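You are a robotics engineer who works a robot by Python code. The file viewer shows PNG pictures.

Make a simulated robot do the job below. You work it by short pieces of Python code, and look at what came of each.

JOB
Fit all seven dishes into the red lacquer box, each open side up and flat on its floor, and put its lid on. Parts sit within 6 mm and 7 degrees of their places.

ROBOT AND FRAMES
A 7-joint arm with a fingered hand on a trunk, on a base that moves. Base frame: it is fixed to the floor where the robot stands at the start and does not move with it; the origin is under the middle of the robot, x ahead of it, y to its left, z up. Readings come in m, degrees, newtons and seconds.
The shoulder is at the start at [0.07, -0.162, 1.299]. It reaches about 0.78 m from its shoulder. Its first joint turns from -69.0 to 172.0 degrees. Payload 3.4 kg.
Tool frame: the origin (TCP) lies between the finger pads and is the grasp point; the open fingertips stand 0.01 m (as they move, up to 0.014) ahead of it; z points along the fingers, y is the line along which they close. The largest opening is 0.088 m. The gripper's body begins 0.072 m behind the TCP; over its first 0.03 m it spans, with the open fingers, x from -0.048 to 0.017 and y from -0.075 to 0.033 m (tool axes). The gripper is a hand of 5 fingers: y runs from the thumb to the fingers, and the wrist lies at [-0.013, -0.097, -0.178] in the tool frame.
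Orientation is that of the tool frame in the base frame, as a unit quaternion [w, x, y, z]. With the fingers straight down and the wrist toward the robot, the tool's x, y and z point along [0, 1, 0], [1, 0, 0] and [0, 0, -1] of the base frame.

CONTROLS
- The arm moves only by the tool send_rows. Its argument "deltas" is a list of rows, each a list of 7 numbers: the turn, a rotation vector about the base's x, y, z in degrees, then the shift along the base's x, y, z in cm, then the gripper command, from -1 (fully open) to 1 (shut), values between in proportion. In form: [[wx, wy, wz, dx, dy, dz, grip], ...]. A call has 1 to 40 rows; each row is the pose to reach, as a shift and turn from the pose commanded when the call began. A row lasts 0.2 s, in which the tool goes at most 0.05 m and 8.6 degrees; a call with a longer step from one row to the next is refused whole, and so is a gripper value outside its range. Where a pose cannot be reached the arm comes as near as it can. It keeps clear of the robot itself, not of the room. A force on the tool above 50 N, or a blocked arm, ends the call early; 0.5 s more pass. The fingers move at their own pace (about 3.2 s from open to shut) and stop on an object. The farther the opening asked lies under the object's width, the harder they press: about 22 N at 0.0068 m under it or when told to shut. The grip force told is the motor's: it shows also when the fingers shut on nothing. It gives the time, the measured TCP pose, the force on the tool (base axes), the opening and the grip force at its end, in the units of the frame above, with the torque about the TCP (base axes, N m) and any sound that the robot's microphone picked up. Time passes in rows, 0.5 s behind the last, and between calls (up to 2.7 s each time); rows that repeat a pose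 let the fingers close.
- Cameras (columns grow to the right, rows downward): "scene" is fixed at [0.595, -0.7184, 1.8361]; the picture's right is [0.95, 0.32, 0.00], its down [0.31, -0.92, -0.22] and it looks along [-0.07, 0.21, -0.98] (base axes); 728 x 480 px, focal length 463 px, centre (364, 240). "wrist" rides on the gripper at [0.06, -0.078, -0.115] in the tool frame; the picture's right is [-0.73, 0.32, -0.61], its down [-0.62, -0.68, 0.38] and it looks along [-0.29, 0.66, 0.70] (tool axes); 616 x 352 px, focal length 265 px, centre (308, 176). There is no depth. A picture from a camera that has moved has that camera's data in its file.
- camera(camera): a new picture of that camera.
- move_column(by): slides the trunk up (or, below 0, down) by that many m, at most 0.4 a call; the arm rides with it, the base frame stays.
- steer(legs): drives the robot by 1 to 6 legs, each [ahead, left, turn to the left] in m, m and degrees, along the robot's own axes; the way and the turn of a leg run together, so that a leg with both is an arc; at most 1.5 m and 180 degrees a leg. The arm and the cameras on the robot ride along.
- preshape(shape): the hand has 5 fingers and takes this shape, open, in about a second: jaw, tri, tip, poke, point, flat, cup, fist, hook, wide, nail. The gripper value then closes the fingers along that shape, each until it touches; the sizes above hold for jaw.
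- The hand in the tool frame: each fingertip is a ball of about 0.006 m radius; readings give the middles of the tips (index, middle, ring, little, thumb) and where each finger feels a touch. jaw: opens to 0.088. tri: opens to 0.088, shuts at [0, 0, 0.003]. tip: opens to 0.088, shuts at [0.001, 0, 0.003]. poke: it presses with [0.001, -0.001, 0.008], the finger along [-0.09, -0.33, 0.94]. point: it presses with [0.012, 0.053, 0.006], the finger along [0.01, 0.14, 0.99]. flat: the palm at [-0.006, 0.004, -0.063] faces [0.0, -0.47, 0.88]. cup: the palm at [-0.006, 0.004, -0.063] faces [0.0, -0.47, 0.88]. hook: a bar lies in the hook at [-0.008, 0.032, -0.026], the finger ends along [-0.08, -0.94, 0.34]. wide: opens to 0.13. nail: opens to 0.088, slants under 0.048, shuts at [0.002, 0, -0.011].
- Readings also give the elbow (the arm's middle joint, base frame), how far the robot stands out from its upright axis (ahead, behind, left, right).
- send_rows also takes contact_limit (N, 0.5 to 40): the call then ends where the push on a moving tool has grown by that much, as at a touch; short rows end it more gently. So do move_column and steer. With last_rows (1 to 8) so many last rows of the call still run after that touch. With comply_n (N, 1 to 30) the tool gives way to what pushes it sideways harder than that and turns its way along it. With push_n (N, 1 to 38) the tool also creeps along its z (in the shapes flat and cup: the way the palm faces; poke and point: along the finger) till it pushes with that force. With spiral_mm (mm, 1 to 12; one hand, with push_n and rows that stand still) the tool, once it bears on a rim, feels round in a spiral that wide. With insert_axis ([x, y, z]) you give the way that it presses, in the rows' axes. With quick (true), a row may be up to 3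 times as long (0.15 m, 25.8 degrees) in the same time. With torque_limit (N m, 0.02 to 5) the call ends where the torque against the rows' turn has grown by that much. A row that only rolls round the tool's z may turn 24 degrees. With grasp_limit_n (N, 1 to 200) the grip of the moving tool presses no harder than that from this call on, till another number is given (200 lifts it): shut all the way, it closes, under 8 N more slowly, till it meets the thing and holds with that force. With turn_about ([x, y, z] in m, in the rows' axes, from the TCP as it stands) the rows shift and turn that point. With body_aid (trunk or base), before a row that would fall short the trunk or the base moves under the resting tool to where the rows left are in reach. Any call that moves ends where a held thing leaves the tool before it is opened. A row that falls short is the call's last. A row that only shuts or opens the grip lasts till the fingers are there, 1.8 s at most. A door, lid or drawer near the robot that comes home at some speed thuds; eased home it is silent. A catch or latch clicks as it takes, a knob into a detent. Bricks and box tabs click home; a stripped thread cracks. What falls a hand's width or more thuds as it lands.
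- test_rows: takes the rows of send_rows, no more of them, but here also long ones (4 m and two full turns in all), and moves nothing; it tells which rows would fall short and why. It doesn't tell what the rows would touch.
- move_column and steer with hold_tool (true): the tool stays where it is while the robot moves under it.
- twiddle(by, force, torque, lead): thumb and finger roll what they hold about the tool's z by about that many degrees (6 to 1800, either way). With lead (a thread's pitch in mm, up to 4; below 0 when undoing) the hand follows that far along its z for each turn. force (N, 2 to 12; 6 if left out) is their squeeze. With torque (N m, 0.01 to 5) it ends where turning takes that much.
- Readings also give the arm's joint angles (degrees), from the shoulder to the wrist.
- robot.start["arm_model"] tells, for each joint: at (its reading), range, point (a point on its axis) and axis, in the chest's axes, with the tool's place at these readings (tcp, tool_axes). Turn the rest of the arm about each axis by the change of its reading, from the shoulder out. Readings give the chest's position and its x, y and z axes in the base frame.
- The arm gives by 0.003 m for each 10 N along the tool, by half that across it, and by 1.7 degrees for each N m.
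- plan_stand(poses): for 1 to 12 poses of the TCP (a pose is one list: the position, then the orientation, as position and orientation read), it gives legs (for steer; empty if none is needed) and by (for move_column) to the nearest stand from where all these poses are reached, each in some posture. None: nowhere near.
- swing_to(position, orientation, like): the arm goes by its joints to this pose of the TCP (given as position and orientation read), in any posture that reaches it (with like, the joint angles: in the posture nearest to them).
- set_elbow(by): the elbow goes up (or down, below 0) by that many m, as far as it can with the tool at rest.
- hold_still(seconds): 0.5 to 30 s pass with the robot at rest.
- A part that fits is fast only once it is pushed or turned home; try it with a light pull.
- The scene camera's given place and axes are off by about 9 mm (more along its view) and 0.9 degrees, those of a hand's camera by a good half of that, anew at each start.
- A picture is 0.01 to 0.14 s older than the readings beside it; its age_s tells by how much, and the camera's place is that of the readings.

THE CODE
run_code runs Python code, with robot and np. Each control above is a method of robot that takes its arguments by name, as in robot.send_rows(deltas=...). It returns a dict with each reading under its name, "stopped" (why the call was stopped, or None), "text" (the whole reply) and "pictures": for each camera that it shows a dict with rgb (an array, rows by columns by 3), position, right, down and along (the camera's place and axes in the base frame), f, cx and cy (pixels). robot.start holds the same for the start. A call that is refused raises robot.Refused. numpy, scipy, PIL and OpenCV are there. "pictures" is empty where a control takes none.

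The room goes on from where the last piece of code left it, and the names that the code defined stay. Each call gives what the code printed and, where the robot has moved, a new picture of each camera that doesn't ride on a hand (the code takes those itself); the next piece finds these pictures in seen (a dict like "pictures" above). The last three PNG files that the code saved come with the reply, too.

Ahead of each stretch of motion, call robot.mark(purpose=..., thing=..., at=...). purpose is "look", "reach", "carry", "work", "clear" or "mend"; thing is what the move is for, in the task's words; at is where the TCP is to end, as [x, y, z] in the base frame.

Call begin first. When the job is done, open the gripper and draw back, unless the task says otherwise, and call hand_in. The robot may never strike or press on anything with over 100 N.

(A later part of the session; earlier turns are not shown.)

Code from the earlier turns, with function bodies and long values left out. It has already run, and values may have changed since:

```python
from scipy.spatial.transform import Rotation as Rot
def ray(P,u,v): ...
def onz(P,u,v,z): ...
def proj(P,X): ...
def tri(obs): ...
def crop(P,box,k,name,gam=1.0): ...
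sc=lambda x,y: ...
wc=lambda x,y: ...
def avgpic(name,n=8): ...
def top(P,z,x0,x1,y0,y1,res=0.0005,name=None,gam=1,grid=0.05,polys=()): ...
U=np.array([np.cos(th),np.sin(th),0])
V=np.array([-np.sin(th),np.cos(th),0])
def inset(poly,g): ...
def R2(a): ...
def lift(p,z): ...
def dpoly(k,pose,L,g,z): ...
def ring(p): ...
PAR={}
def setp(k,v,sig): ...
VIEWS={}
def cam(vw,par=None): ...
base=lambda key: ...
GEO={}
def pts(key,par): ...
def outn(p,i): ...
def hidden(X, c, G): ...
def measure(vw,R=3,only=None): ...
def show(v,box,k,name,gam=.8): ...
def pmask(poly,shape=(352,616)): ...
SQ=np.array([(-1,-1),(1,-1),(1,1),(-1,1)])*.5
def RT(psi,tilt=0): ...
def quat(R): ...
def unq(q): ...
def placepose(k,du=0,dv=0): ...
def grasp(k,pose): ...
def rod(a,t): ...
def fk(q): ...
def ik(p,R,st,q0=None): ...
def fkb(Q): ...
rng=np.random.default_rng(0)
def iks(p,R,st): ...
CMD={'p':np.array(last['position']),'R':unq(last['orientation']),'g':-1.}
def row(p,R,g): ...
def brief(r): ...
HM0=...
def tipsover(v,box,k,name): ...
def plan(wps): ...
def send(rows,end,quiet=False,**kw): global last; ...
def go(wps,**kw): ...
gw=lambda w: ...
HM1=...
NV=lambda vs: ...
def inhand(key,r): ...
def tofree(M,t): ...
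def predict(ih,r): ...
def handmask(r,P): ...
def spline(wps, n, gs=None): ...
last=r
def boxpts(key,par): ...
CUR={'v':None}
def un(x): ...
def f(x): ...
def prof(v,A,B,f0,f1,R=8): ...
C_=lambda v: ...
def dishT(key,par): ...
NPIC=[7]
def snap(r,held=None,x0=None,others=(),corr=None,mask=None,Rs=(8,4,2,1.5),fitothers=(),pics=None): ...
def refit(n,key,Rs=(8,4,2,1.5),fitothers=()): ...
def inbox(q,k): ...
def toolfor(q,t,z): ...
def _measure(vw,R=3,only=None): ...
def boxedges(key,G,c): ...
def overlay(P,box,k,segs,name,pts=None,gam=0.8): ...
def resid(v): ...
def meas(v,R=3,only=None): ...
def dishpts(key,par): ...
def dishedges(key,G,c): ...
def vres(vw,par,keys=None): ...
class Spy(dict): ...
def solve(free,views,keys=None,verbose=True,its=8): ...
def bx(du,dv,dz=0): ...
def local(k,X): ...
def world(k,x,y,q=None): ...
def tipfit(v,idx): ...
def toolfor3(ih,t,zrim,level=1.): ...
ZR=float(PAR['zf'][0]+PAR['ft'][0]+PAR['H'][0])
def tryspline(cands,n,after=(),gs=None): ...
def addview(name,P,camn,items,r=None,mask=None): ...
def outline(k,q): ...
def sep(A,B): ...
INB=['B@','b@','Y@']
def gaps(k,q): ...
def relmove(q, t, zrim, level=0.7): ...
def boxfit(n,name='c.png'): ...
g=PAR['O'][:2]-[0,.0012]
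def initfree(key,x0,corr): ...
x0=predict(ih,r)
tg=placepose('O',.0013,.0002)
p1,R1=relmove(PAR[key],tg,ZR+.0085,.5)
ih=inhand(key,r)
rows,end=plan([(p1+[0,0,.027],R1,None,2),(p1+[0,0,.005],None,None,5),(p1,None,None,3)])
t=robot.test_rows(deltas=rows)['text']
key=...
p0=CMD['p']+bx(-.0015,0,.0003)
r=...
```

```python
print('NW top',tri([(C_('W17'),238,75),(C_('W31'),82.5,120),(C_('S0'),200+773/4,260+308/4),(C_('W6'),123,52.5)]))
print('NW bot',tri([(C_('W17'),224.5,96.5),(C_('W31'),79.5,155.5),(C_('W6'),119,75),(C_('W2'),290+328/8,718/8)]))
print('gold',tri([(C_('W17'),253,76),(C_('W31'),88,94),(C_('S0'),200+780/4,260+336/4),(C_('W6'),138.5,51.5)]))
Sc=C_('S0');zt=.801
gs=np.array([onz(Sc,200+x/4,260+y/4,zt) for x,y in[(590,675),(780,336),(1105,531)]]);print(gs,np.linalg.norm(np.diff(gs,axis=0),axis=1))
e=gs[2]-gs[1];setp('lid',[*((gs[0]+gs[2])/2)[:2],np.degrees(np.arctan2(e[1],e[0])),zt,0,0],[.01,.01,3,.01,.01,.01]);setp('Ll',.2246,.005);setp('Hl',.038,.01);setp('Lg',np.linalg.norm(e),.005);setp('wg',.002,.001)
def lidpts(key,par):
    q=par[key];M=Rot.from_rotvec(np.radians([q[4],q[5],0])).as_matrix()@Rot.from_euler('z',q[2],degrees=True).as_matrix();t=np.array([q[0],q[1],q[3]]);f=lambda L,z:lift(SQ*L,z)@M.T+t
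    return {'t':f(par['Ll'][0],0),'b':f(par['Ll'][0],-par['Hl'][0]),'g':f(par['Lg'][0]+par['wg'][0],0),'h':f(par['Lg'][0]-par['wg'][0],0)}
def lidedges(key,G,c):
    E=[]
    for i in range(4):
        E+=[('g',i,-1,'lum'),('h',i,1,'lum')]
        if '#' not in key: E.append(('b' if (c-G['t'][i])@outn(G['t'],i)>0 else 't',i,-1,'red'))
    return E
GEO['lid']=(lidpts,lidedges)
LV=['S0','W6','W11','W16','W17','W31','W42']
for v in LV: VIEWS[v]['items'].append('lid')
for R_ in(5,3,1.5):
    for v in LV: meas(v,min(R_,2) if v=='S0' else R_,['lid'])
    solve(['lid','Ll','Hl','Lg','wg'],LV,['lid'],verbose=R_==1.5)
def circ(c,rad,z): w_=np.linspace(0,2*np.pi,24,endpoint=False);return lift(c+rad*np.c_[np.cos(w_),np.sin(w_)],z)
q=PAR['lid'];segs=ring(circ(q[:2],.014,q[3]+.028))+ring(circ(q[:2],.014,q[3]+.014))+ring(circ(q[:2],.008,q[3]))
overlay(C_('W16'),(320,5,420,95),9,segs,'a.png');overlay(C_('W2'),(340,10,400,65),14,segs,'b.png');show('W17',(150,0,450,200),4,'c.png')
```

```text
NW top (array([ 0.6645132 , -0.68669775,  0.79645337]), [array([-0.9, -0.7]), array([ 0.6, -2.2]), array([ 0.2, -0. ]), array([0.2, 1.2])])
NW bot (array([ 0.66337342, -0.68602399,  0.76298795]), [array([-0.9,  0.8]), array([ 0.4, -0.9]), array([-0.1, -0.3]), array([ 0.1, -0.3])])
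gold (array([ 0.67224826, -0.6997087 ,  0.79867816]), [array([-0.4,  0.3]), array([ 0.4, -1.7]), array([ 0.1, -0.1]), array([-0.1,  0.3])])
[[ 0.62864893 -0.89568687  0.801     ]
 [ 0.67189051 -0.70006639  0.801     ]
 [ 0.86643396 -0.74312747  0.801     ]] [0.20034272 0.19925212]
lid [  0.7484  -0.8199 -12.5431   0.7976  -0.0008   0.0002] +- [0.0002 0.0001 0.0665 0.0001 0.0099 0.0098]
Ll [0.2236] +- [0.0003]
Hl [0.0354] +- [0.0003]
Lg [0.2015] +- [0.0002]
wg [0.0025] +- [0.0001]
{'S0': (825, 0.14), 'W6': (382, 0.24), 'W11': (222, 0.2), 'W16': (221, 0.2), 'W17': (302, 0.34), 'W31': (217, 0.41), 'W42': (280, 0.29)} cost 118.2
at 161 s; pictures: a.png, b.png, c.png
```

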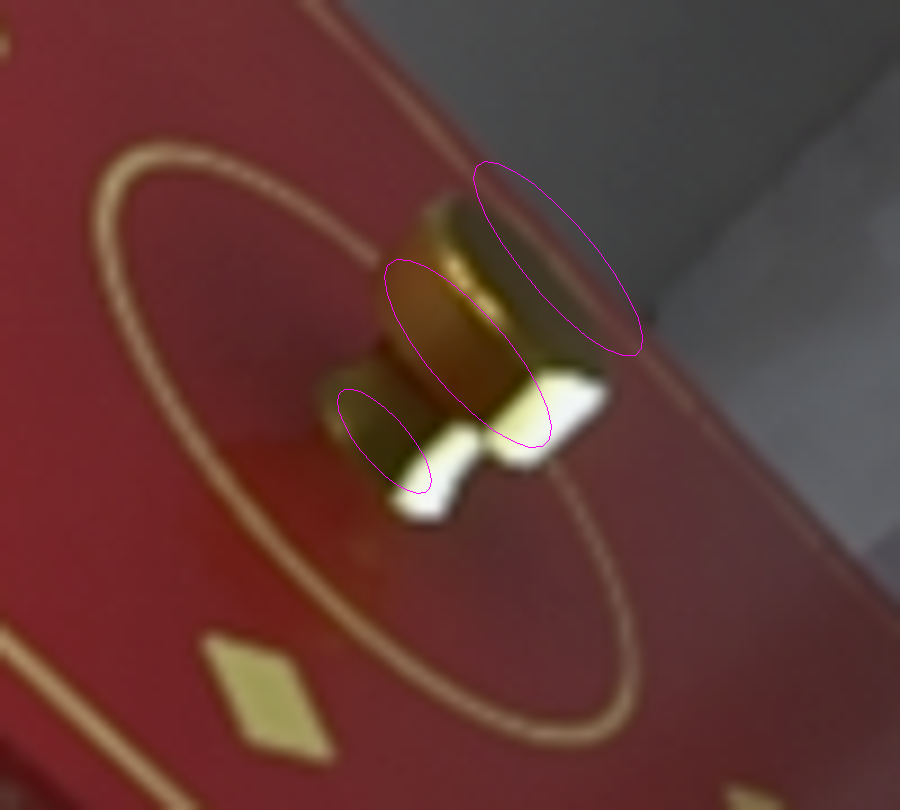

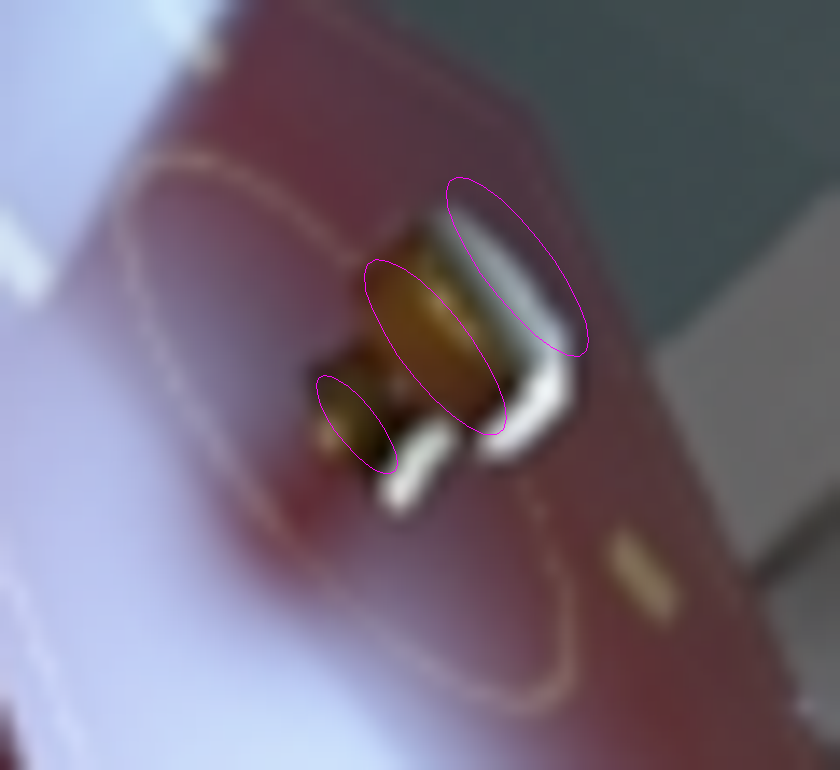

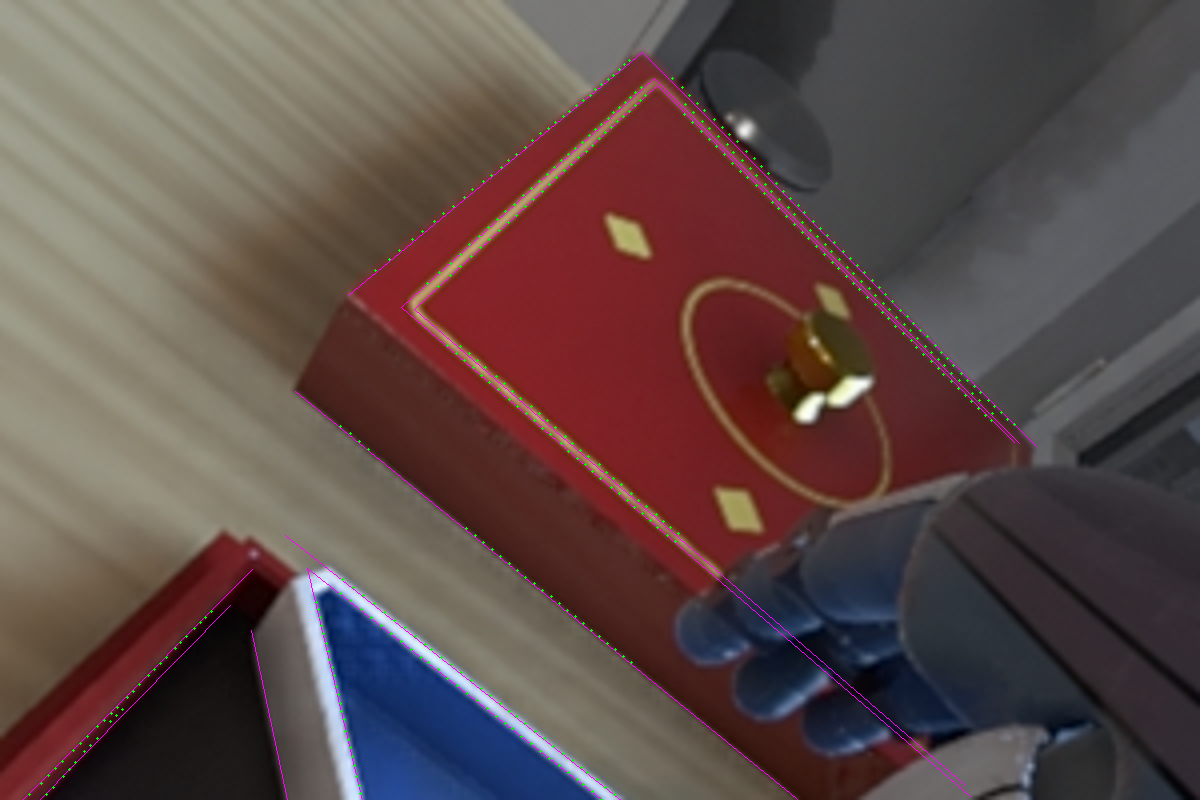

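```python
kp=PAR['lid'][:2];bc=PAR['box'][:2]
print(robot.plan_stand(poses=[[*map(float,kp),z,*quat(RT(-30))] for z in(.812,.87)]+[[*map(float,bc),z,*quat(RT(-31))] for z in(.82,.87)])['text'])
X,e=tri([(C_('W6'),368,64),(C_('W7'),395,39),(C_('W2'),290+925/8,128/8)]);print('handle tip',X.round(3),X@V,e)
d=ray(C_('S0'),283/3,200+690/3);c0=C_('S0')['position']
for vv in(-.85,-.9,-.95): print((c0+d*(vv-c0@V)/(d@V)).round(3))
SEED=rng.uniform([-20,30,-135,20,-30,-80,-90],[100,110,-40,120,160,-10,165],(120,7))
for y in(-.30,-.34,-.38,-.42):
  for h in(10,20,30,40):
    x=(.474-.308-y*U[1])/U[0];s_=(float(round(x,3)),y,h,1.184);o=[iks(np.r_[p_,z],RT(-25),s_) for p_,z in((kp,.812),(bc,.87),(bc,.82))]
    print(s_,[int(m[0]) for m in o],'j4',o[0][1][3].round(),o[1][1].round(),'elbow',o[1][2].round(2))
```

```text
legs: [[0.0, -0.225, 0.0], [0.0, 0.0, 15.0]]
by: -0.1
handle tip [ 0.892 -1.179  0.8  ] -0.9582021521753546 [array([0.1, 0.3]), array([-0.8,  0.6]), array([ 0.6, -0.8])]
[ 0.299 -0.937  1.174]
[ 0.245 -0.976  1.054]
[ 0.191 -1.015  0.935]
(0.104, -0.3, 10, 1.184) [-99, 32, 38] j4 -17.0 [ 52. 110. -97. 112.  29. -25.  86.] elbow [ 0.19 -0.75  1.23]
(0.104, -0.3, 20, 1.184) [-99, 29, 33] j4 3.0 [ -5. 118. -81. 110. 135.  29.   5.] elbow [ 0.34 -0.69  1.3 ]
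(0.104, -0.3, 30, 1.184) [-99, 30, 37] j4 -9.0 [   3.  116. -103.  107.  122.   37.   22.] elbow [ 0.38 -0.66  1.3 ]
(0.104, -0.3, 40, 1.184) [-99, 27, 26] j4 23.0 [  -3.  110. -119.  102.  -62.  -53. -140.] elbow [ 0.45 -0.61  1.27]
(0.095, -0.34, 10, 1.184) [-99, 25, 31] j4 -9.0 [ 12. 110. -67. 118.   8. -29. 119.] elbow [ 0.24 -0.78  1.27]
(0.095, -0.34, 20, 1.184) [-99, 26, 32] j4 19.0 [  55.  119. -107.  118.   16.  -27.  102.] elbow [ 0.21 -0.77  1.25]
(0.095, -0.34, 30, 1.184) [-99, 28, 27] j4 6.0 [ -1. 118. -95. 115. 134.  39.  11.] elbow [ 0.38 -0.69  1.31]
(0.095, -0.34, 40, 1.184) [-99, 32, 27] j4 21.0 [   0.  114. -114.  111.  125.   49.   28.] elbow [ 0.43 -0.65  1.29]
(0.086, -0.38, 10, 1.184) [-99, 19, 25] j4 12.0 [-11. 113. -48. 124.   4. -37. 132.] elbow [ 0.27 -0.81  1.28]
(0.086, -0.38, 20, 1.184) [26, 19, 25] j4 29.0 [  58.  117. -107.  124.   17.  -37.  101.] elbow [ 0.21 -0.81  1.24]
(0.086, -0.38, 30, 1.184) [30, 21, 27] j4 33.0 [-25. 120. -77. 122. 140.  48.  14.] elbow [ 0.42 -0.69  1.3 ]
(0.086, -0.38, 40, 1.184) [27, 25, 25] j4 29.0 [   2.  117. -108.  119.  134.   47.   16.] elbow [ 0.42 -0.68  1.3 ]
(0.077, -0.42, 10, 1.184) [26, 15, 21] j4 29.0 [-16. 110. -37. 129.  11. -46. 125.] elbow [ 0.27 -0.85  1.26]
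(0.077, -0.42, 20, 1.184) [38, 14, 20] j4 40.0 [  69.  114. -112.  130.   20.  -48.   97.] elbow [ 0.2  -0.85  1.21]
(0.077, -0.42, 30, 1.184) [42, 15, 21] j4 45.0 [-46. 127. -62. 129. 146.  57.  20.] elbow [ 0.46 -0.69  1.29]
(0.077, -0.42, 40, 1.184) [41, 18, 18] j4 44.0 [-10. 118. -95. 126. 143.  51.  12.] elbow [ 0.43 -0.7   1.3 ]
at 161 s; pictures: scene
```

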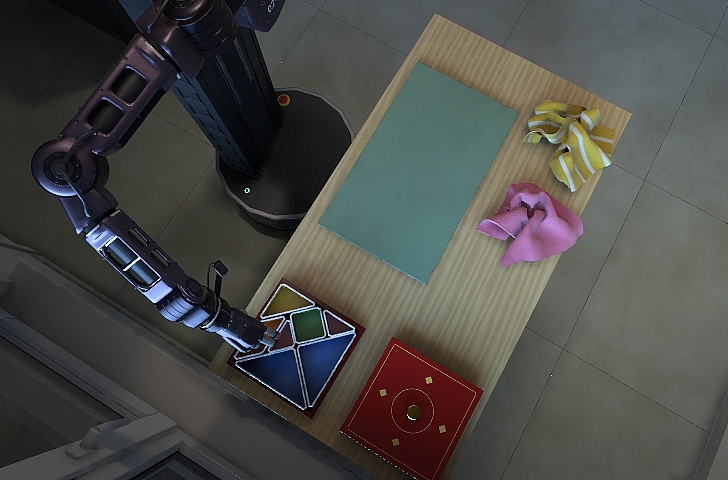

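```python
robot.mark(purpose='reach',thing='lid',at=[*map(float,kp),.814])
b0=last['robot x, y, heading'];d=R2(-14)@(np.array([.087,-.405])-[.131,-.157])/np.sinc(14/180)
r=robot.steer(legs=[[float(d[0]),float(d[1]),28]]);brief(r);last=r
CMD.update(p=np.array(r['position']),R=unq(r['orientation']))
snap(r,others=['lid','box'],mask=HM1|HM0,Rs=(6,3,1.5))
```

```text
{'stopped': None, 'clock': 163.5, 'position': [0.6015, -0.8095, 0.8627], 'orientation': [0.023, 0.611, 0.79, 0.036], 'force': [-0.3, -0.3, -0.3], 'moment': [0.01, 0.02, 0.01], 'grip_width': 0.053, 'grip_force': 0.1, 'shape': 'tri', 'fingertips': [[0.0068, 0.0334, 0.003], [-0.0066, 0.0327, 0.0027], [-0.0213, -0.0052, -0.0471], [-0.0307, -0.0074, -0.0511], [-0.0002, -0.0343, 0.002]], 'joint angles': [100.6, 115.3, -125.2, 85.4, 111.1, -25.4, -32.7], 'elbow': [0.2622, -0.8199, 1.1477], 'robot x, y, heading': [0.0872, -0.4056, 27.6], 'chest position': [0.0867, -0.4073, 1.1826]}
n_W43 [ 0.001  -0.0003  0.0004 -0.0084 -0.0326 -0.1453] +- [0.0004 0.0004 0.0005 0.1288 0.0875 0.0841]
{'W43': (324, 0.21), 'S43': (983, 0.14)} cost 35.0
at 164 s; pictures: scene, a.png, b.png
```

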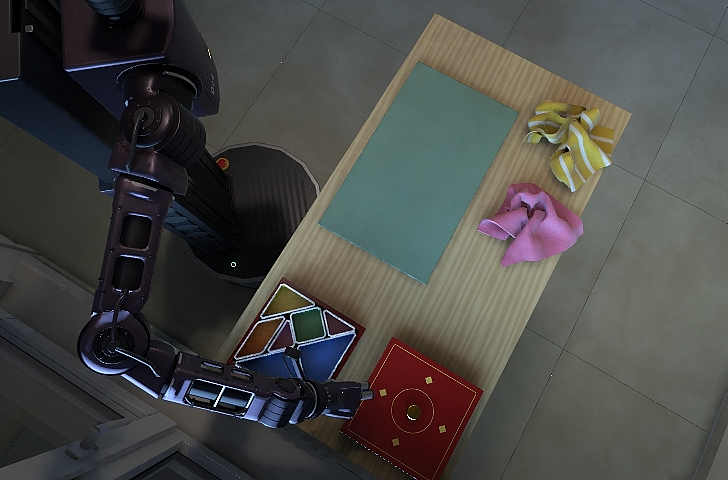

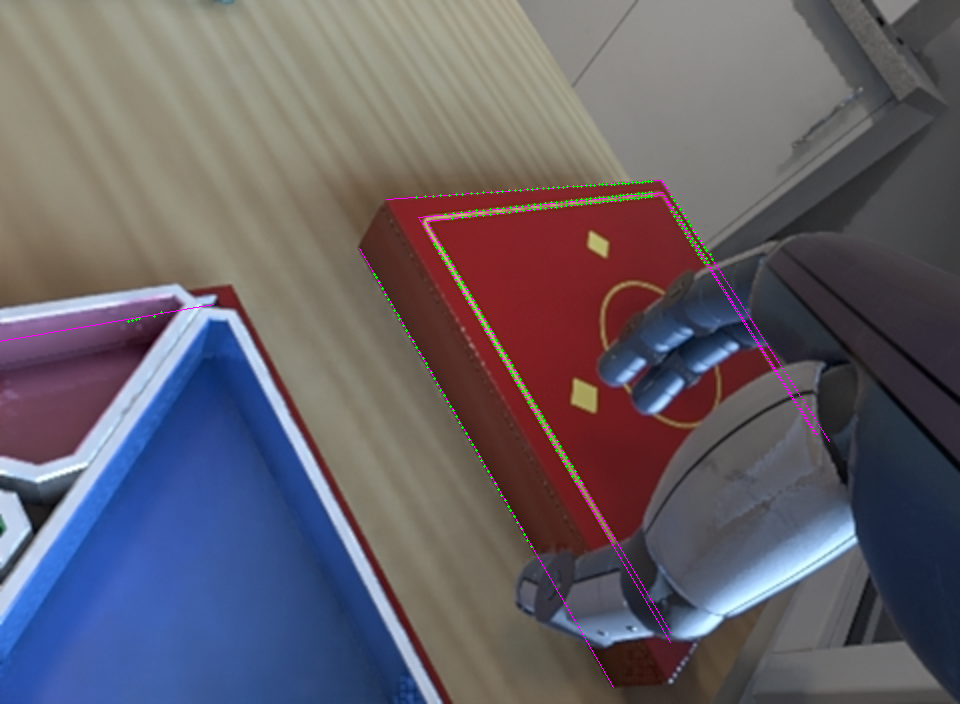

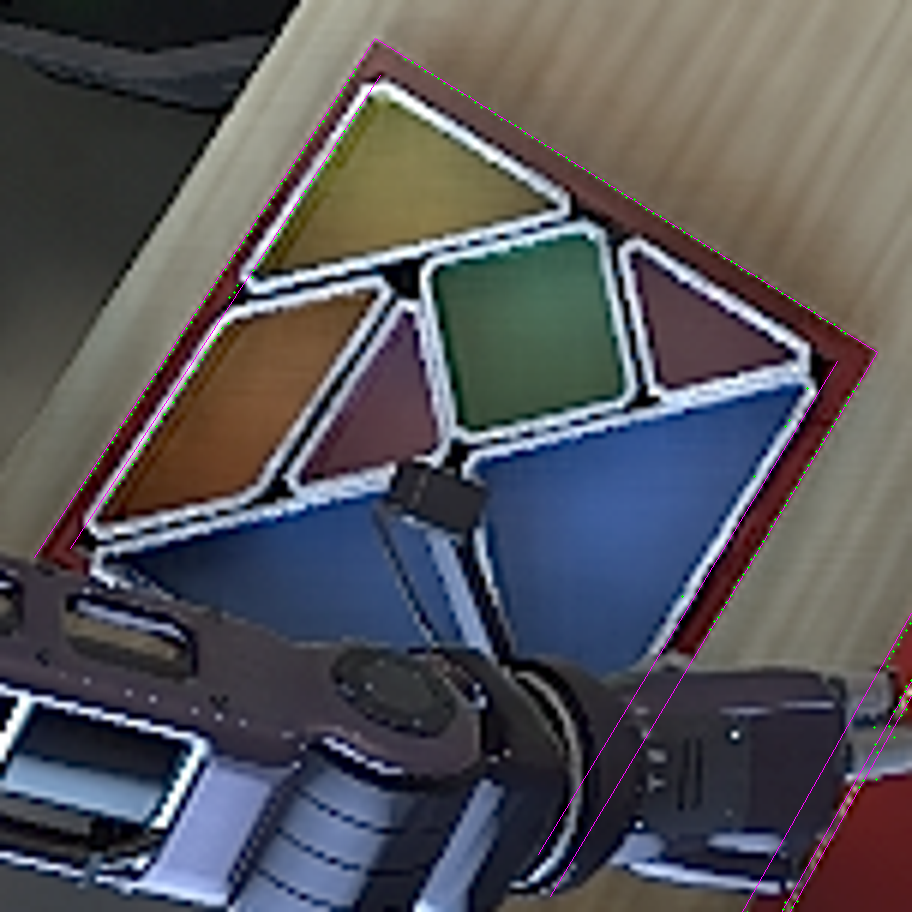

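```python
for ps in(-25,-15,-35):
    aft=[([*kp,.812],RT(ps)),([*kp,.868],RT(ps)),([*bc,.868],RT(ps-1)),([*bc,.822],RT(ps-1))]
    c=tryspline([[(.7,[kp[0]-.02,kp[1],.855],RT(ps+5)),(1,[*kp,.838],RT(ps))]],12,aft,[(1,gw(.05))])
    if c: break
if c:
    r=send(*c,quiet=True);print(r['elbow'])
    snap(r,others=['lid'],mask=HM1|HM0,Rs=(6,3,1.5));n=NPIC[0]
    e=np.array(r['position'])+PAR['n_W%d'%n][:3]-CMD['p'];print('off',e)
    q=PAR['lid'];overlay(C_('W%d'%n),(230,130,390,290),6,ring(circ(q[:2],.0142,q[3]+.0235))+ring(circ(q[:2],.0142,q[3]+.012))+ring(circ(q[:2],.045,q[3])),'b.png')
```

```text
every row is in reach
{'stopped': None, 'position': [0.7526, -0.8219, 0.8362], 'force': [-0.4, 0.4, -0.2], 'moment': [-0.01, -0.03, -0.01], 'grip_width': 0.0498, 'grip_force': 0.0, 'joint angles': [76.2, 77.7, -118.4, 50.9, 88.4, -23.7, 41.4]} []
err mm [ 4.2 -2.  -1.8] deg [-0.22  0.13 -0.07]
[0.4364, -0.7371, 1.1491]
n_W44 [-0.0002 -0.0002  0.0003  0.0384 -0.0285  0.0281] +- [0.0006 0.0002 0.0006 0.1297 0.1376 0.086 ]
{'W44': (293, 0.24), 'S44': (600, 0.13)} cost 25.1
off [ 0.00399452 -0.00225136 -0.0014951 ]
at 167 s; pictures: scene, a.png, b.png
```

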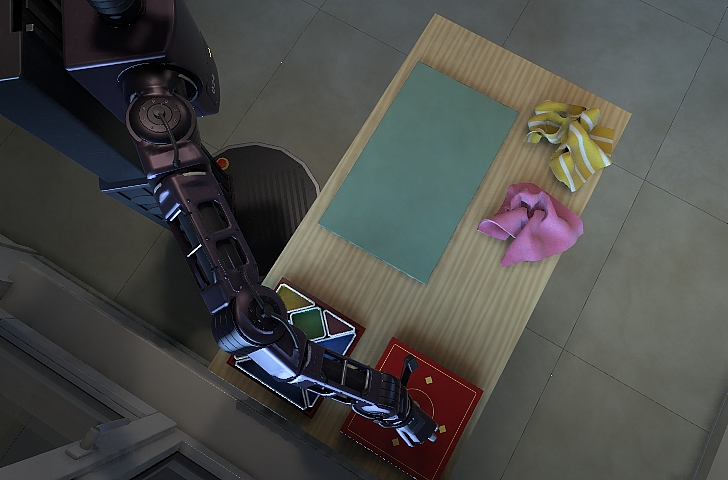

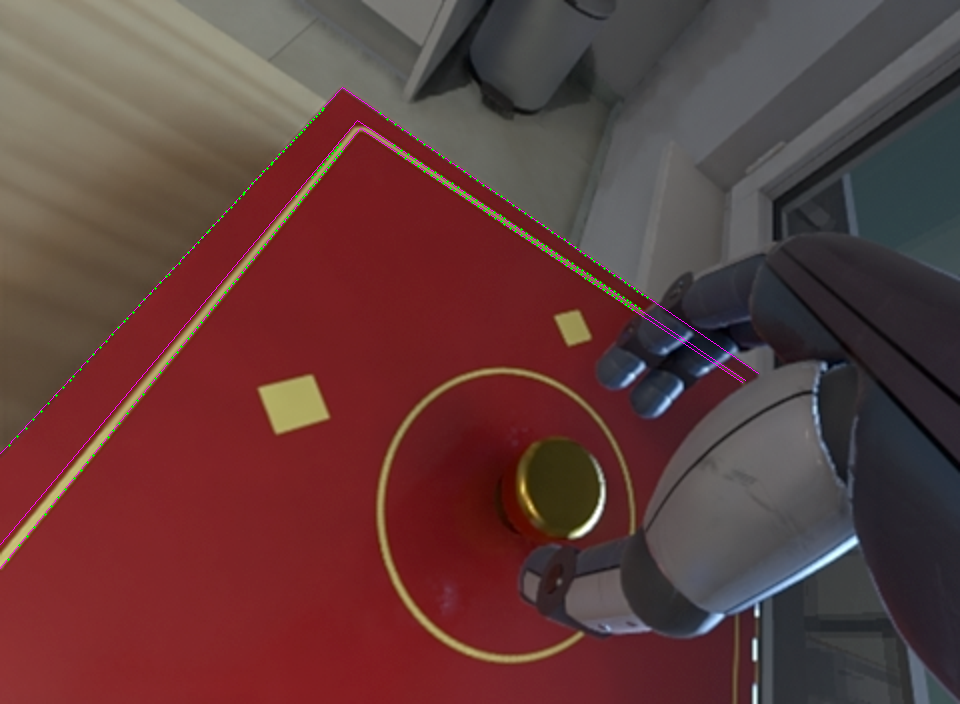

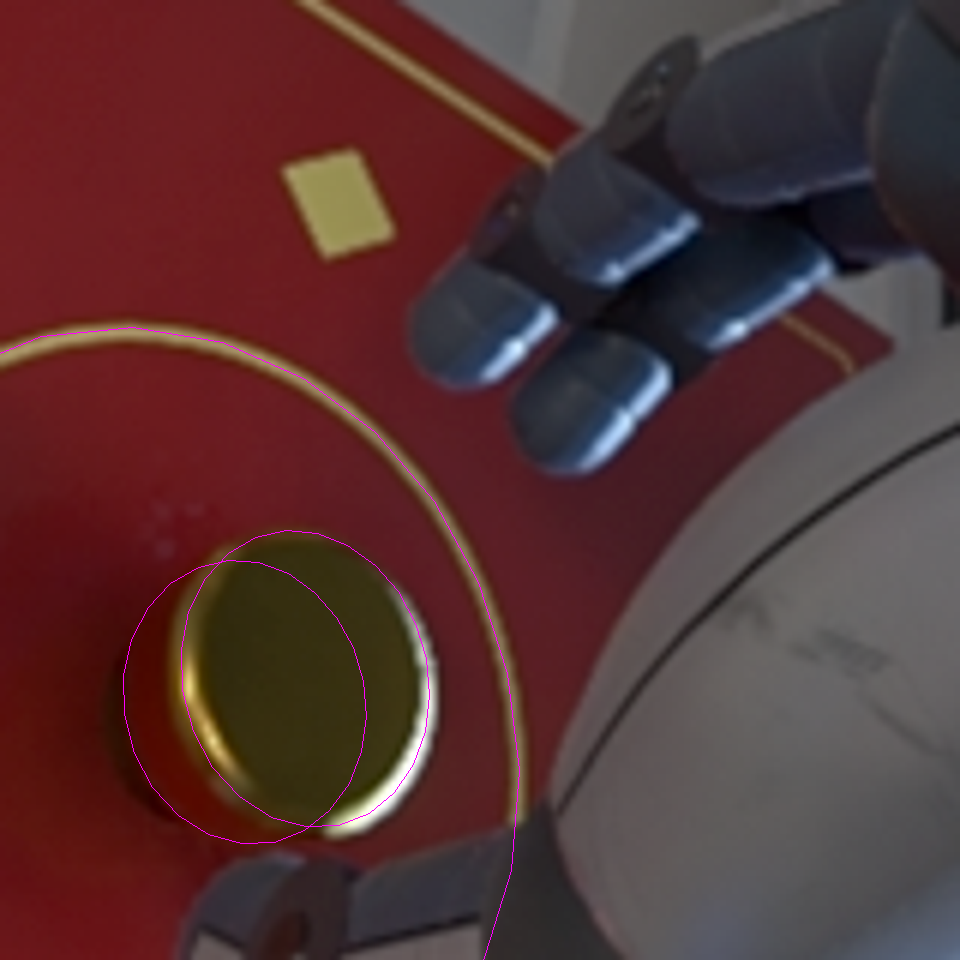

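```python
CMD['p']=CMD['p']+e
r=go([([*kp,.826],None,gw(.046),2),([*kp,.8145],None,None,2),([*kp,.8145],None,None,1),([*kp,.8145],None,gw(.012),1),([*kp,.8145],None,None,2)],grasp_limit_n=20,quiet=True)
print((unq(r['orientation']).apply(r['fingertips'])+r['position']-[*kp,.7976]).round(4))
ih=inhand('lid#0',r) if (setp('lid#0',PAR['lid'],1) or True) else None
if not r['stopped'] and .018<r['grip_width']<.034:
    robot.mark(purpose='carry',thing='lid',at=[*map(float,bc),.827])
    r=go([([*kp,.82],None,None,2),([*kp,.832],None,None,2),([*kp,.832],None,None,2)],quiet=True);print(r.get('mean force'),r['fingertips'])
    def lidedges(key,G,c):
        E=[]
        for i in range(4):
            E+=[('g',i,-1,'lum'),('h',i,1,'lum')]
            if (c-G['t'][i])@outn(G['t'],i)<-.02 and CUR['v'][0]=='W': E.append(('t',i,-1,'red'))
        return E
    GEO['lid']=(lidpts,lidedges)
    def initfree(key,x0,corr): setp(key,x0,[.002,.002,4,.002,4,4])
    x0=predict(ih,r);key=snap(r,'lid',x0,mask=HM1|HM0,Rs=(12,6,3,1.5));print(PAR[key]-x0)
```

```text
{'stopped': None, 'position': [0.7463, -0.821, 0.8146], 'force': [1.2, -0.3, 0.5], 'moment': [0.03, -0.05, 0.01], 'grip_width': 0.0205, 'grip_force': 19.7, 'joint angles': [71.4, 75.6, -118.6, 48.8, 91.0, -20.0, 42.1]} ['touch: [[0.0055, 0.0143, 0.0037], [-0.0058, 0.0138, 0.0029], -, -, [0.0003, -0.014, 0.0033]]']
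err mm [-2.1 -1.1  0.1] deg [-0.03  0.25 -0.  ]
[[ 0.0171 -0.001   0.0144]
 [ 0.0088 -0.015   0.0139]
 [-0.0167 -0.0184  0.0703]
 [-0.0215 -0.0255  0.0751]
 [-0.0186  0.0062  0.0149]]
{'stopped': None, 'position': [0.746, -0.8209, 0.8323], 'force': [0.1, 0.7, -3.1], 'moment': [0.0, -0.02, 0.02], 'grip_width': 0.0201, 'grip_force': 20.0, 'joint angles': [75.5, 78.5, -117.9, 52.8, 85.4, -23.5, 44.4]} ['touch: [[0.0061, 0.0136, 0.0046], [-0.0059, 0.0129, 0.0025], -, -, [0.0004, -0.015, 0.0029]]']
err mm [-2.4 -1.   0.3] deg [-0.09  0.35 -0.  ]
[0.21, -0.31, -2.79] [[0.0083, 0.0174, 0.0025], [-0.0079, 0.0158, 0.0031], [-0.0208, -0.0039, -0.0553], [-0.031, -0.0044, -0.0591], [-0.0003, -0.018, 0.0022]]
lid#45 [  0.7468  -0.8189 -12.4334   0.8147  -0.3239   0.9841] +- [0.0003 0.0003 0.1352 0.001  0.3077 0.4614]
n_W45 [-0.0003 -0.0012  0.0001 -0.0205  0.0016  0.0108] +- [0.0007 0.0004 0.0007 0.1484 0.1471 0.1262]
{'W45': (298, 0.25), 'S45': (396, 0.09)} cost 22.8
[-0.00130837  0.00090882  0.10956692 -0.00061668 -0.26153233  0.8872388 ]
at 172 s; pictures: scene, a.png, b.png
```

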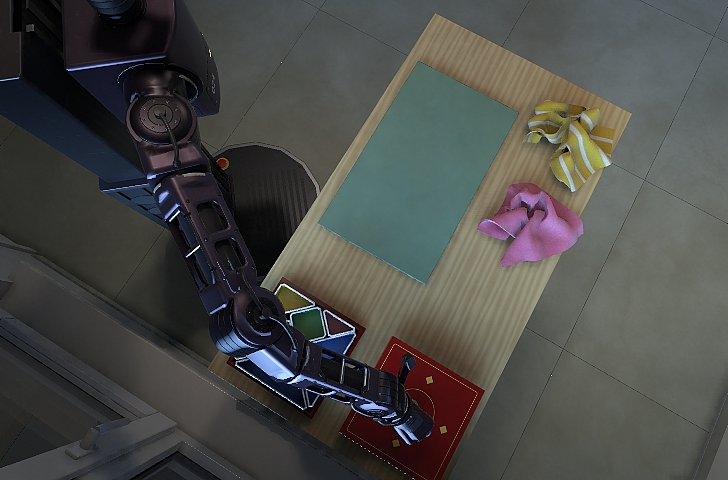

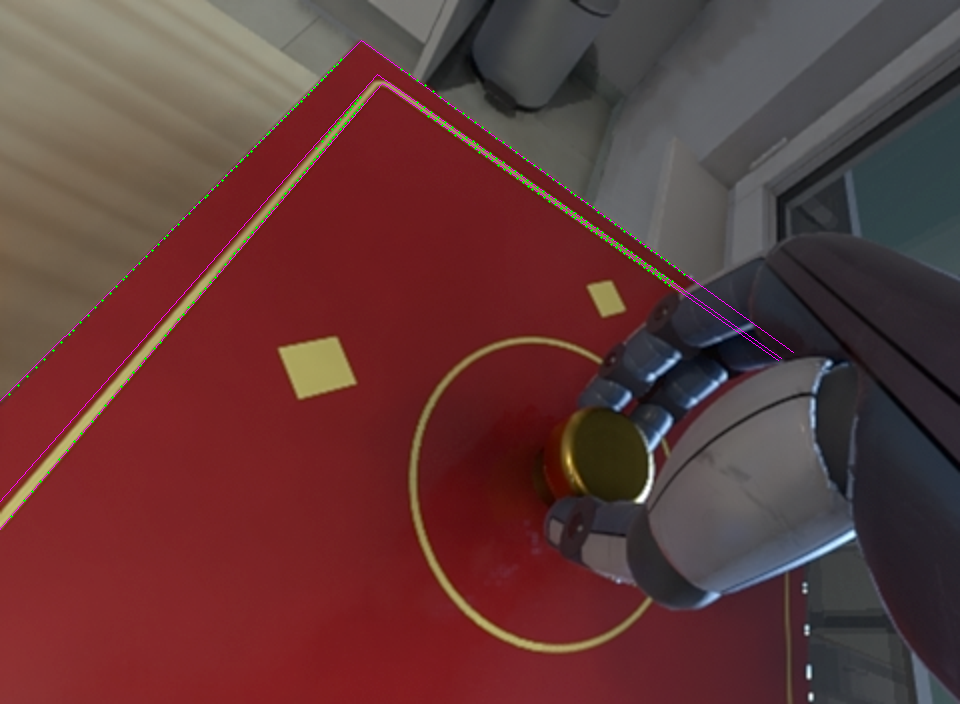

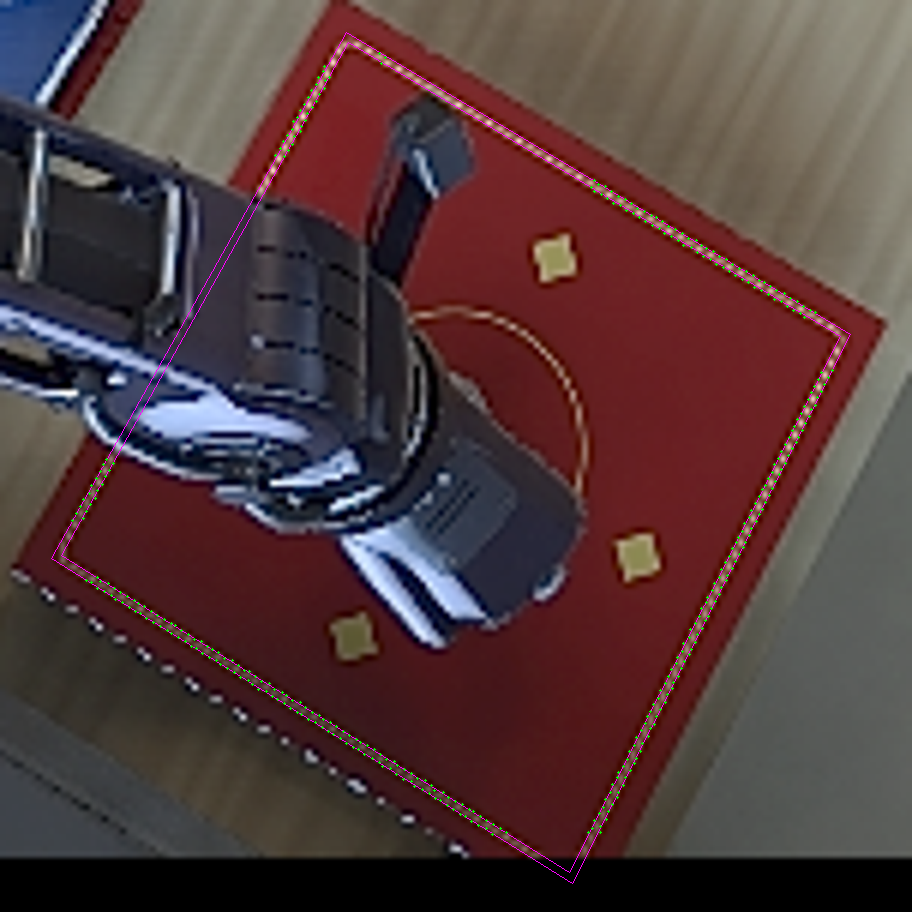

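```python
tg=PAR['box'].copy();ih=inhand(key,r);pt,Rt=relmove(PAR[key],tg,.846,.7)
c=tryspline([[(.3,[kp[0]-.03,kp[1]+.006,.866],None),(.65,[.585,-.79,.872],Rt),(1,pt,Rt)]],18,[(pt-[0,0,.04],Rt)])
if c:
    r=send(*c,quiet=True);print(r['elbow'])
    x0=predict(ih,r);key=snap(r,'lid',x0,mask=HM1|HM0,Rs=(12,6,3,1.5));print(PAR[key]-x0)
    lidoff=lambda q:np.r_[R2(-PAR['box'][2])@(q[:2]-PAR['box'][:2])*1000,q[2]-PAR['box'][2],q[3:]].round(4)
    print(lidoff(PAR[key]))
```

```text
every row is in reach
{'stopped': None, 'position': [0.4658, -0.7694, 0.8646], 'force': [0.6, 0.3, -2.2], 'moment': [0.01, -0.03, 0.01], 'grip_width': 0.0199, 'grip_force': 19.8, 'joint angles': [88.3, 134.0, -124.2, 128.5, 24.7, -46.2, 79.6]} ['touch: [[0.0062, 0.0139, 0.0044], [-0.0058, 0.0134, 0.0042], -, -, [0.0003, -0.014, 0.0028]]']
err mm [-3.1  2.2  1.3] deg [ 0.03  0.3  -0.1 ]
[0.16, -0.8199, 1.1741]
lid#46 [  0.4659  -0.7692 -13.2819   0.8465  -0.2843  -0.1378] +- [0.0003 0.0002 0.1439 0.0009 0.3153 0.4586]
n_W46 [-0.0005 -0.0011 -0.0001 -0.0091 -0.0026  0.0157] +- [0.0007 0.0003 0.0007 0.149  0.1488 0.1282]
{'W46': (296, 0.22), 'S46': (406, 0.1)} cost 22.8
[-0.00095677 -0.00191149  0.29336585 -0.00051093 -0.3034596  -0.38591548]
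[-1.8522  0.8994  0.1942  0.8465 -0.2843 -0.1378]
at 176 s; pictures: scene, a.png, b.png
```

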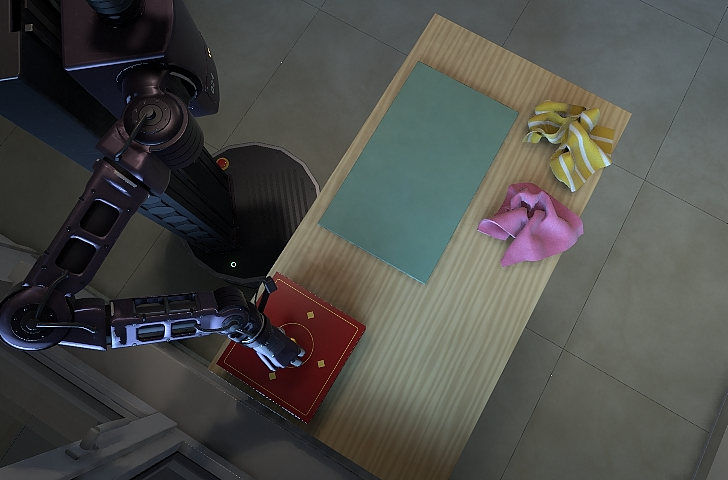

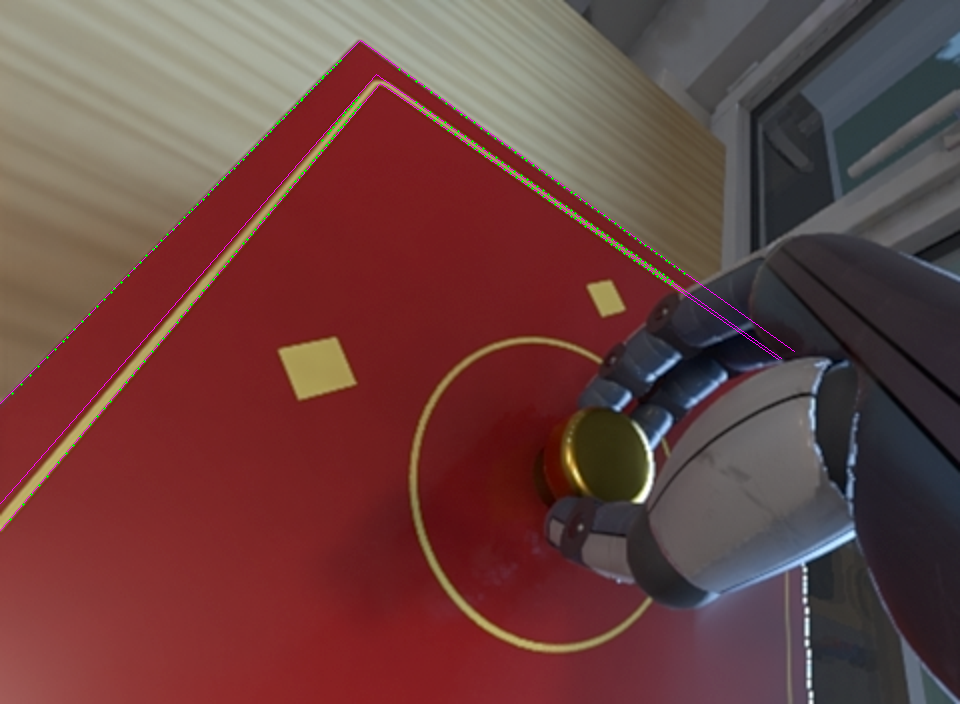

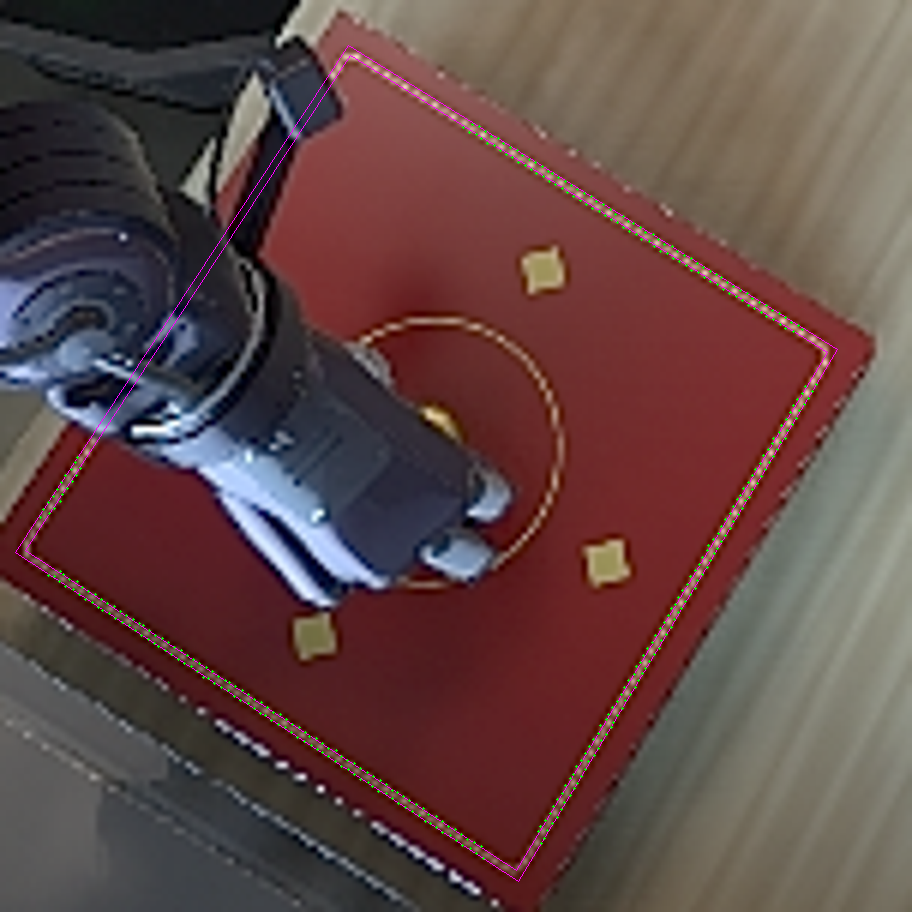

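```python
ih=inhand(key,r);p1,R1=relmove(PAR[key],PAR['box'],.805,.7)
rows,end=plan([(p1+[0,0,.036],R1,None,2),(p1+[0,0,.012],None,None,6),(p1,None,None,7)]);t=robot.test_rows(deltas=rows)['text'];print(t)
if t.startswith('every'):
    r=send(rows,end,contact_limit=7)
    x0=predict(ih,r);key=snap(r,'lid',x0,mask=HM1|HM0,Rs=(12,6,3,1.5));print(lidoff(PAR[key]),PAR['zf']+PAR['hp']+PAR['Hl'])
```

```text
every row is in reach
fingertips at the last pose, as now bent (base frame): [[0.487, -0.774, 0.819], [0.479, -0.787, 0.819], [0.455, -0.79, 0.876], [0.45, -0.799, 0.88], [0.452, -0.764, 0.819]]
clock: 178.7
position: [0.4685, -0.7727, 0.8362]
orientation: [0.0, 0.849, 0.529, 0.004]
force: [0.3, 0.5, -3.1]
moment: [-0.04, 0.01, 0.05]
grip_width: 0.0197
grip_force: 20.4
shape: tri
fingertips: [[0.0079, 0.0172, 0.0031], [-0.0073, 0.0173, 0.0039], [-0.0209, -0.003, -0.0549], [-0.031, -0.0044, -0.0591], [-0.0003, -0.018, 0.0022]]
touch: [[0.0054, 0.0136, 0.0044], [-0.0045, 0.0139, 0.004], -, -, [0.0004, -0.0147, 0.0031]]
joint angles: [92.9, 132.3, -130.8, 124.5, 20.3, -44.8, 81.4]
elbow: [0.1662, -0.8179, 1.1542]
joints allow a turn about the tool's z of: [100.0, -330.0]
trunk travel left (down, up): [-0.67, 0.27]
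robot x, y, heading: [0.0871, -0.4057, 27.6]
stands out: [0.261, 0.261, 0.261, 0.551]
chest position: [0.0876, -0.4072, 1.1825]
chest axes: [[0.8852, 0.4653, 0.0007], [-0.4653, 0.8852, 0.003], [0.0008, -0.003, 1.0]]
stopped in row 9: the force on the tool changed by as much as was asked; the commanded pose now lies on the row's line, as far along as the tool got
err mm [-2.   0.3 14.4] deg [-0.17  0.21  0.09]
lid#47 [  0.469   -0.7723 -12.0512   0.8183   0.1449   1.3778] +- [0.0003 0.0002 0.1436 0.0009 0.3097 0.481 ]
n_W47 [-0.0007 -0.0009 -0.0002 -0.0066  0.0015  0.0379] +- [0.0007 0.0003 0.0007 0.149  0.1491 0.1289]
{'W47': (293, 0.23), 'S47': (401, 0.1)} cost 18.3
[ 1.896  -1.3953  1.4249  0.8183  0.1449  1.3778] [0.81019808]
at 179 s; pictures: scene, a.png, b.png
```

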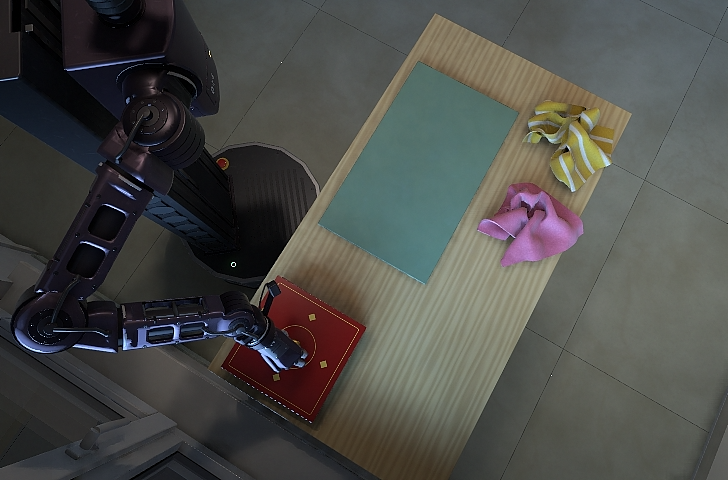

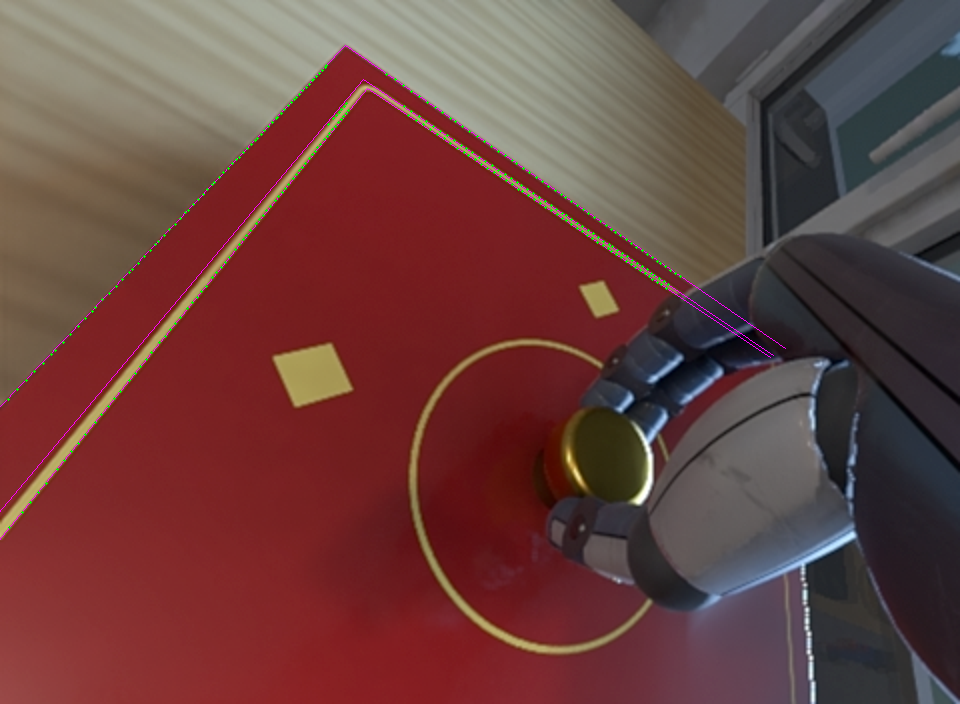

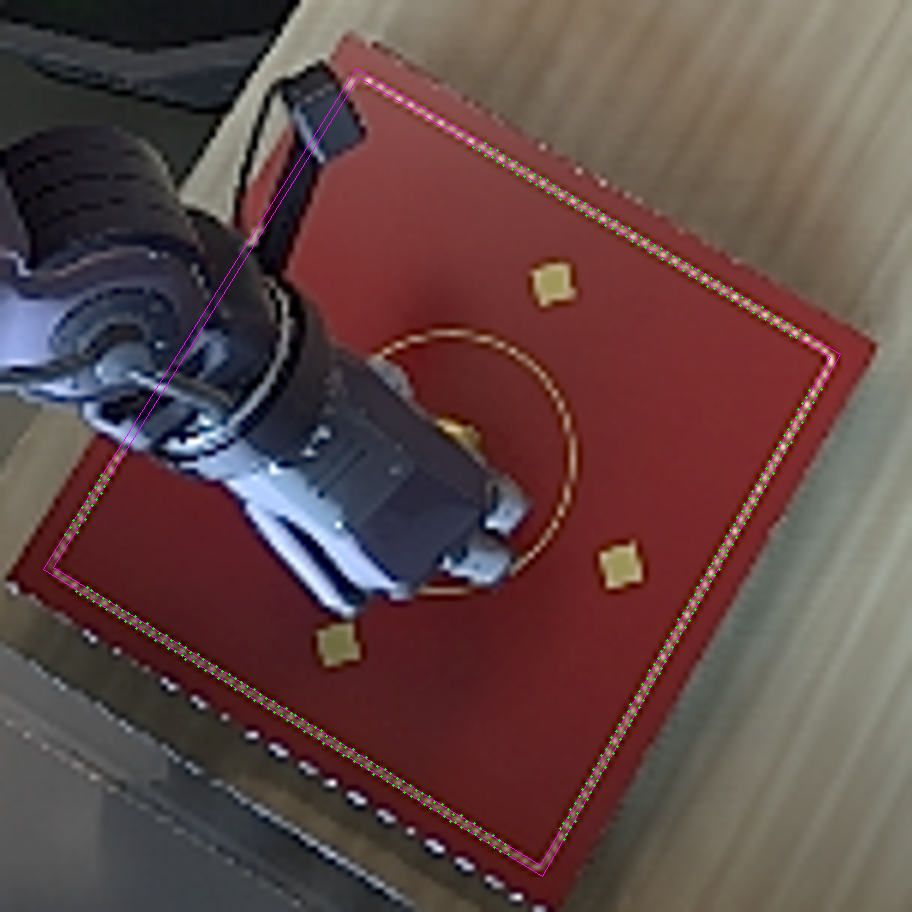

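```python
ih=inhand(key,r);q=PAR[key];tg=q[:3]+(PAR['box']-q[:3])*.85;p1,R1=relmove(q,tg,.806,.6)
rows,end=plan([(p1+[0,0,.0125],R1,None,2),(p1,None,None,9)]);t=robot.test_rows(deltas=rows)['text'];print(t)
if t.startswith('every'):
    r=send(rows,end,contact_limit=10)
    x0=predict(ih,r);key=snap(r,'lid',x0,mask=HM1|HM0,Rs=(12,6,3,1.5));print(lidoff(PAR[key]))
```

```text
every row is in reach
fingertips at the last pose, as now bent (base frame): [[0.485, -0.772, 0.823], [0.479, -0.785, 0.822], [0.452, -0.788, 0.88], [0.447, -0.797, 0.884], [0.451, -0.762, 0.823]]
clock: 181.2
position: [0.4667, -0.7708, 0.8262]
orientation: [0.002, 0.854, 0.521, 0.011]
force: [0.4, 0.7, -1.9]
moment: [-0.03, 0.0, 0.01]
grip_width: 0.02
grip_force: 19.8
shape: tri
fingertips: [[0.0079, 0.0172, 0.0031], [-0.0066, 0.0153, 0.0034], [-0.0209, -0.003, -0.0549], [-0.031, -0.0044, -0.0591], [-0.0003, -0.018, 0.0022]]
touch: [[0.0067, 0.0138, 0.0042], [-0.0058, 0.0139, 0.0033], -, -, [-0.0004, -0.0139, 0.0016]]
joint angles: [95.8, 133.0, -134.1, 123.8, 17.4, -45.2, 83.1]
elbow: [0.1622, -0.816, 1.1463]
joints allow a turn about the tool's z of: [90.0, -330.0]
trunk travel left (down, up): [-0.67, 0.27]
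robot x, y, heading: [0.0871, -0.4057, 27.6]
stands out: [0.261, 0.261, 0.261, 0.55]
chest position: [0.0871, -0.4071, 1.1827]
chest axes: [[0.8852, 0.4652, 0.001], [-0.4652, 0.8852, 0.0028], [0.0004, -0.003, 1.0]]
err mm [-0.2  0.3  2.3] deg [0.33 0.02 0.13]
lid#48 [  0.4671  -0.7704 -14.1059   0.8084  -0.3251   0.3027] +- [0.0003 0.0002 0.1462 0.0009 0.3218 0.4712]
n_W48 [-0.0005 -0.0004 -0.     -0.0045  0.0016  0.0302] +- [0.0007 0.0004 0.0007 0.1491 0.149  0.1292]
{'W48': (298, 0.23), 'S48': (397, 0.09)} cost 19.2
[-0.3843  0.0712 -0.6298  0.8084 -0.3251  0.3027]
at 181 s; pictures: scene, a.png, b.png
```

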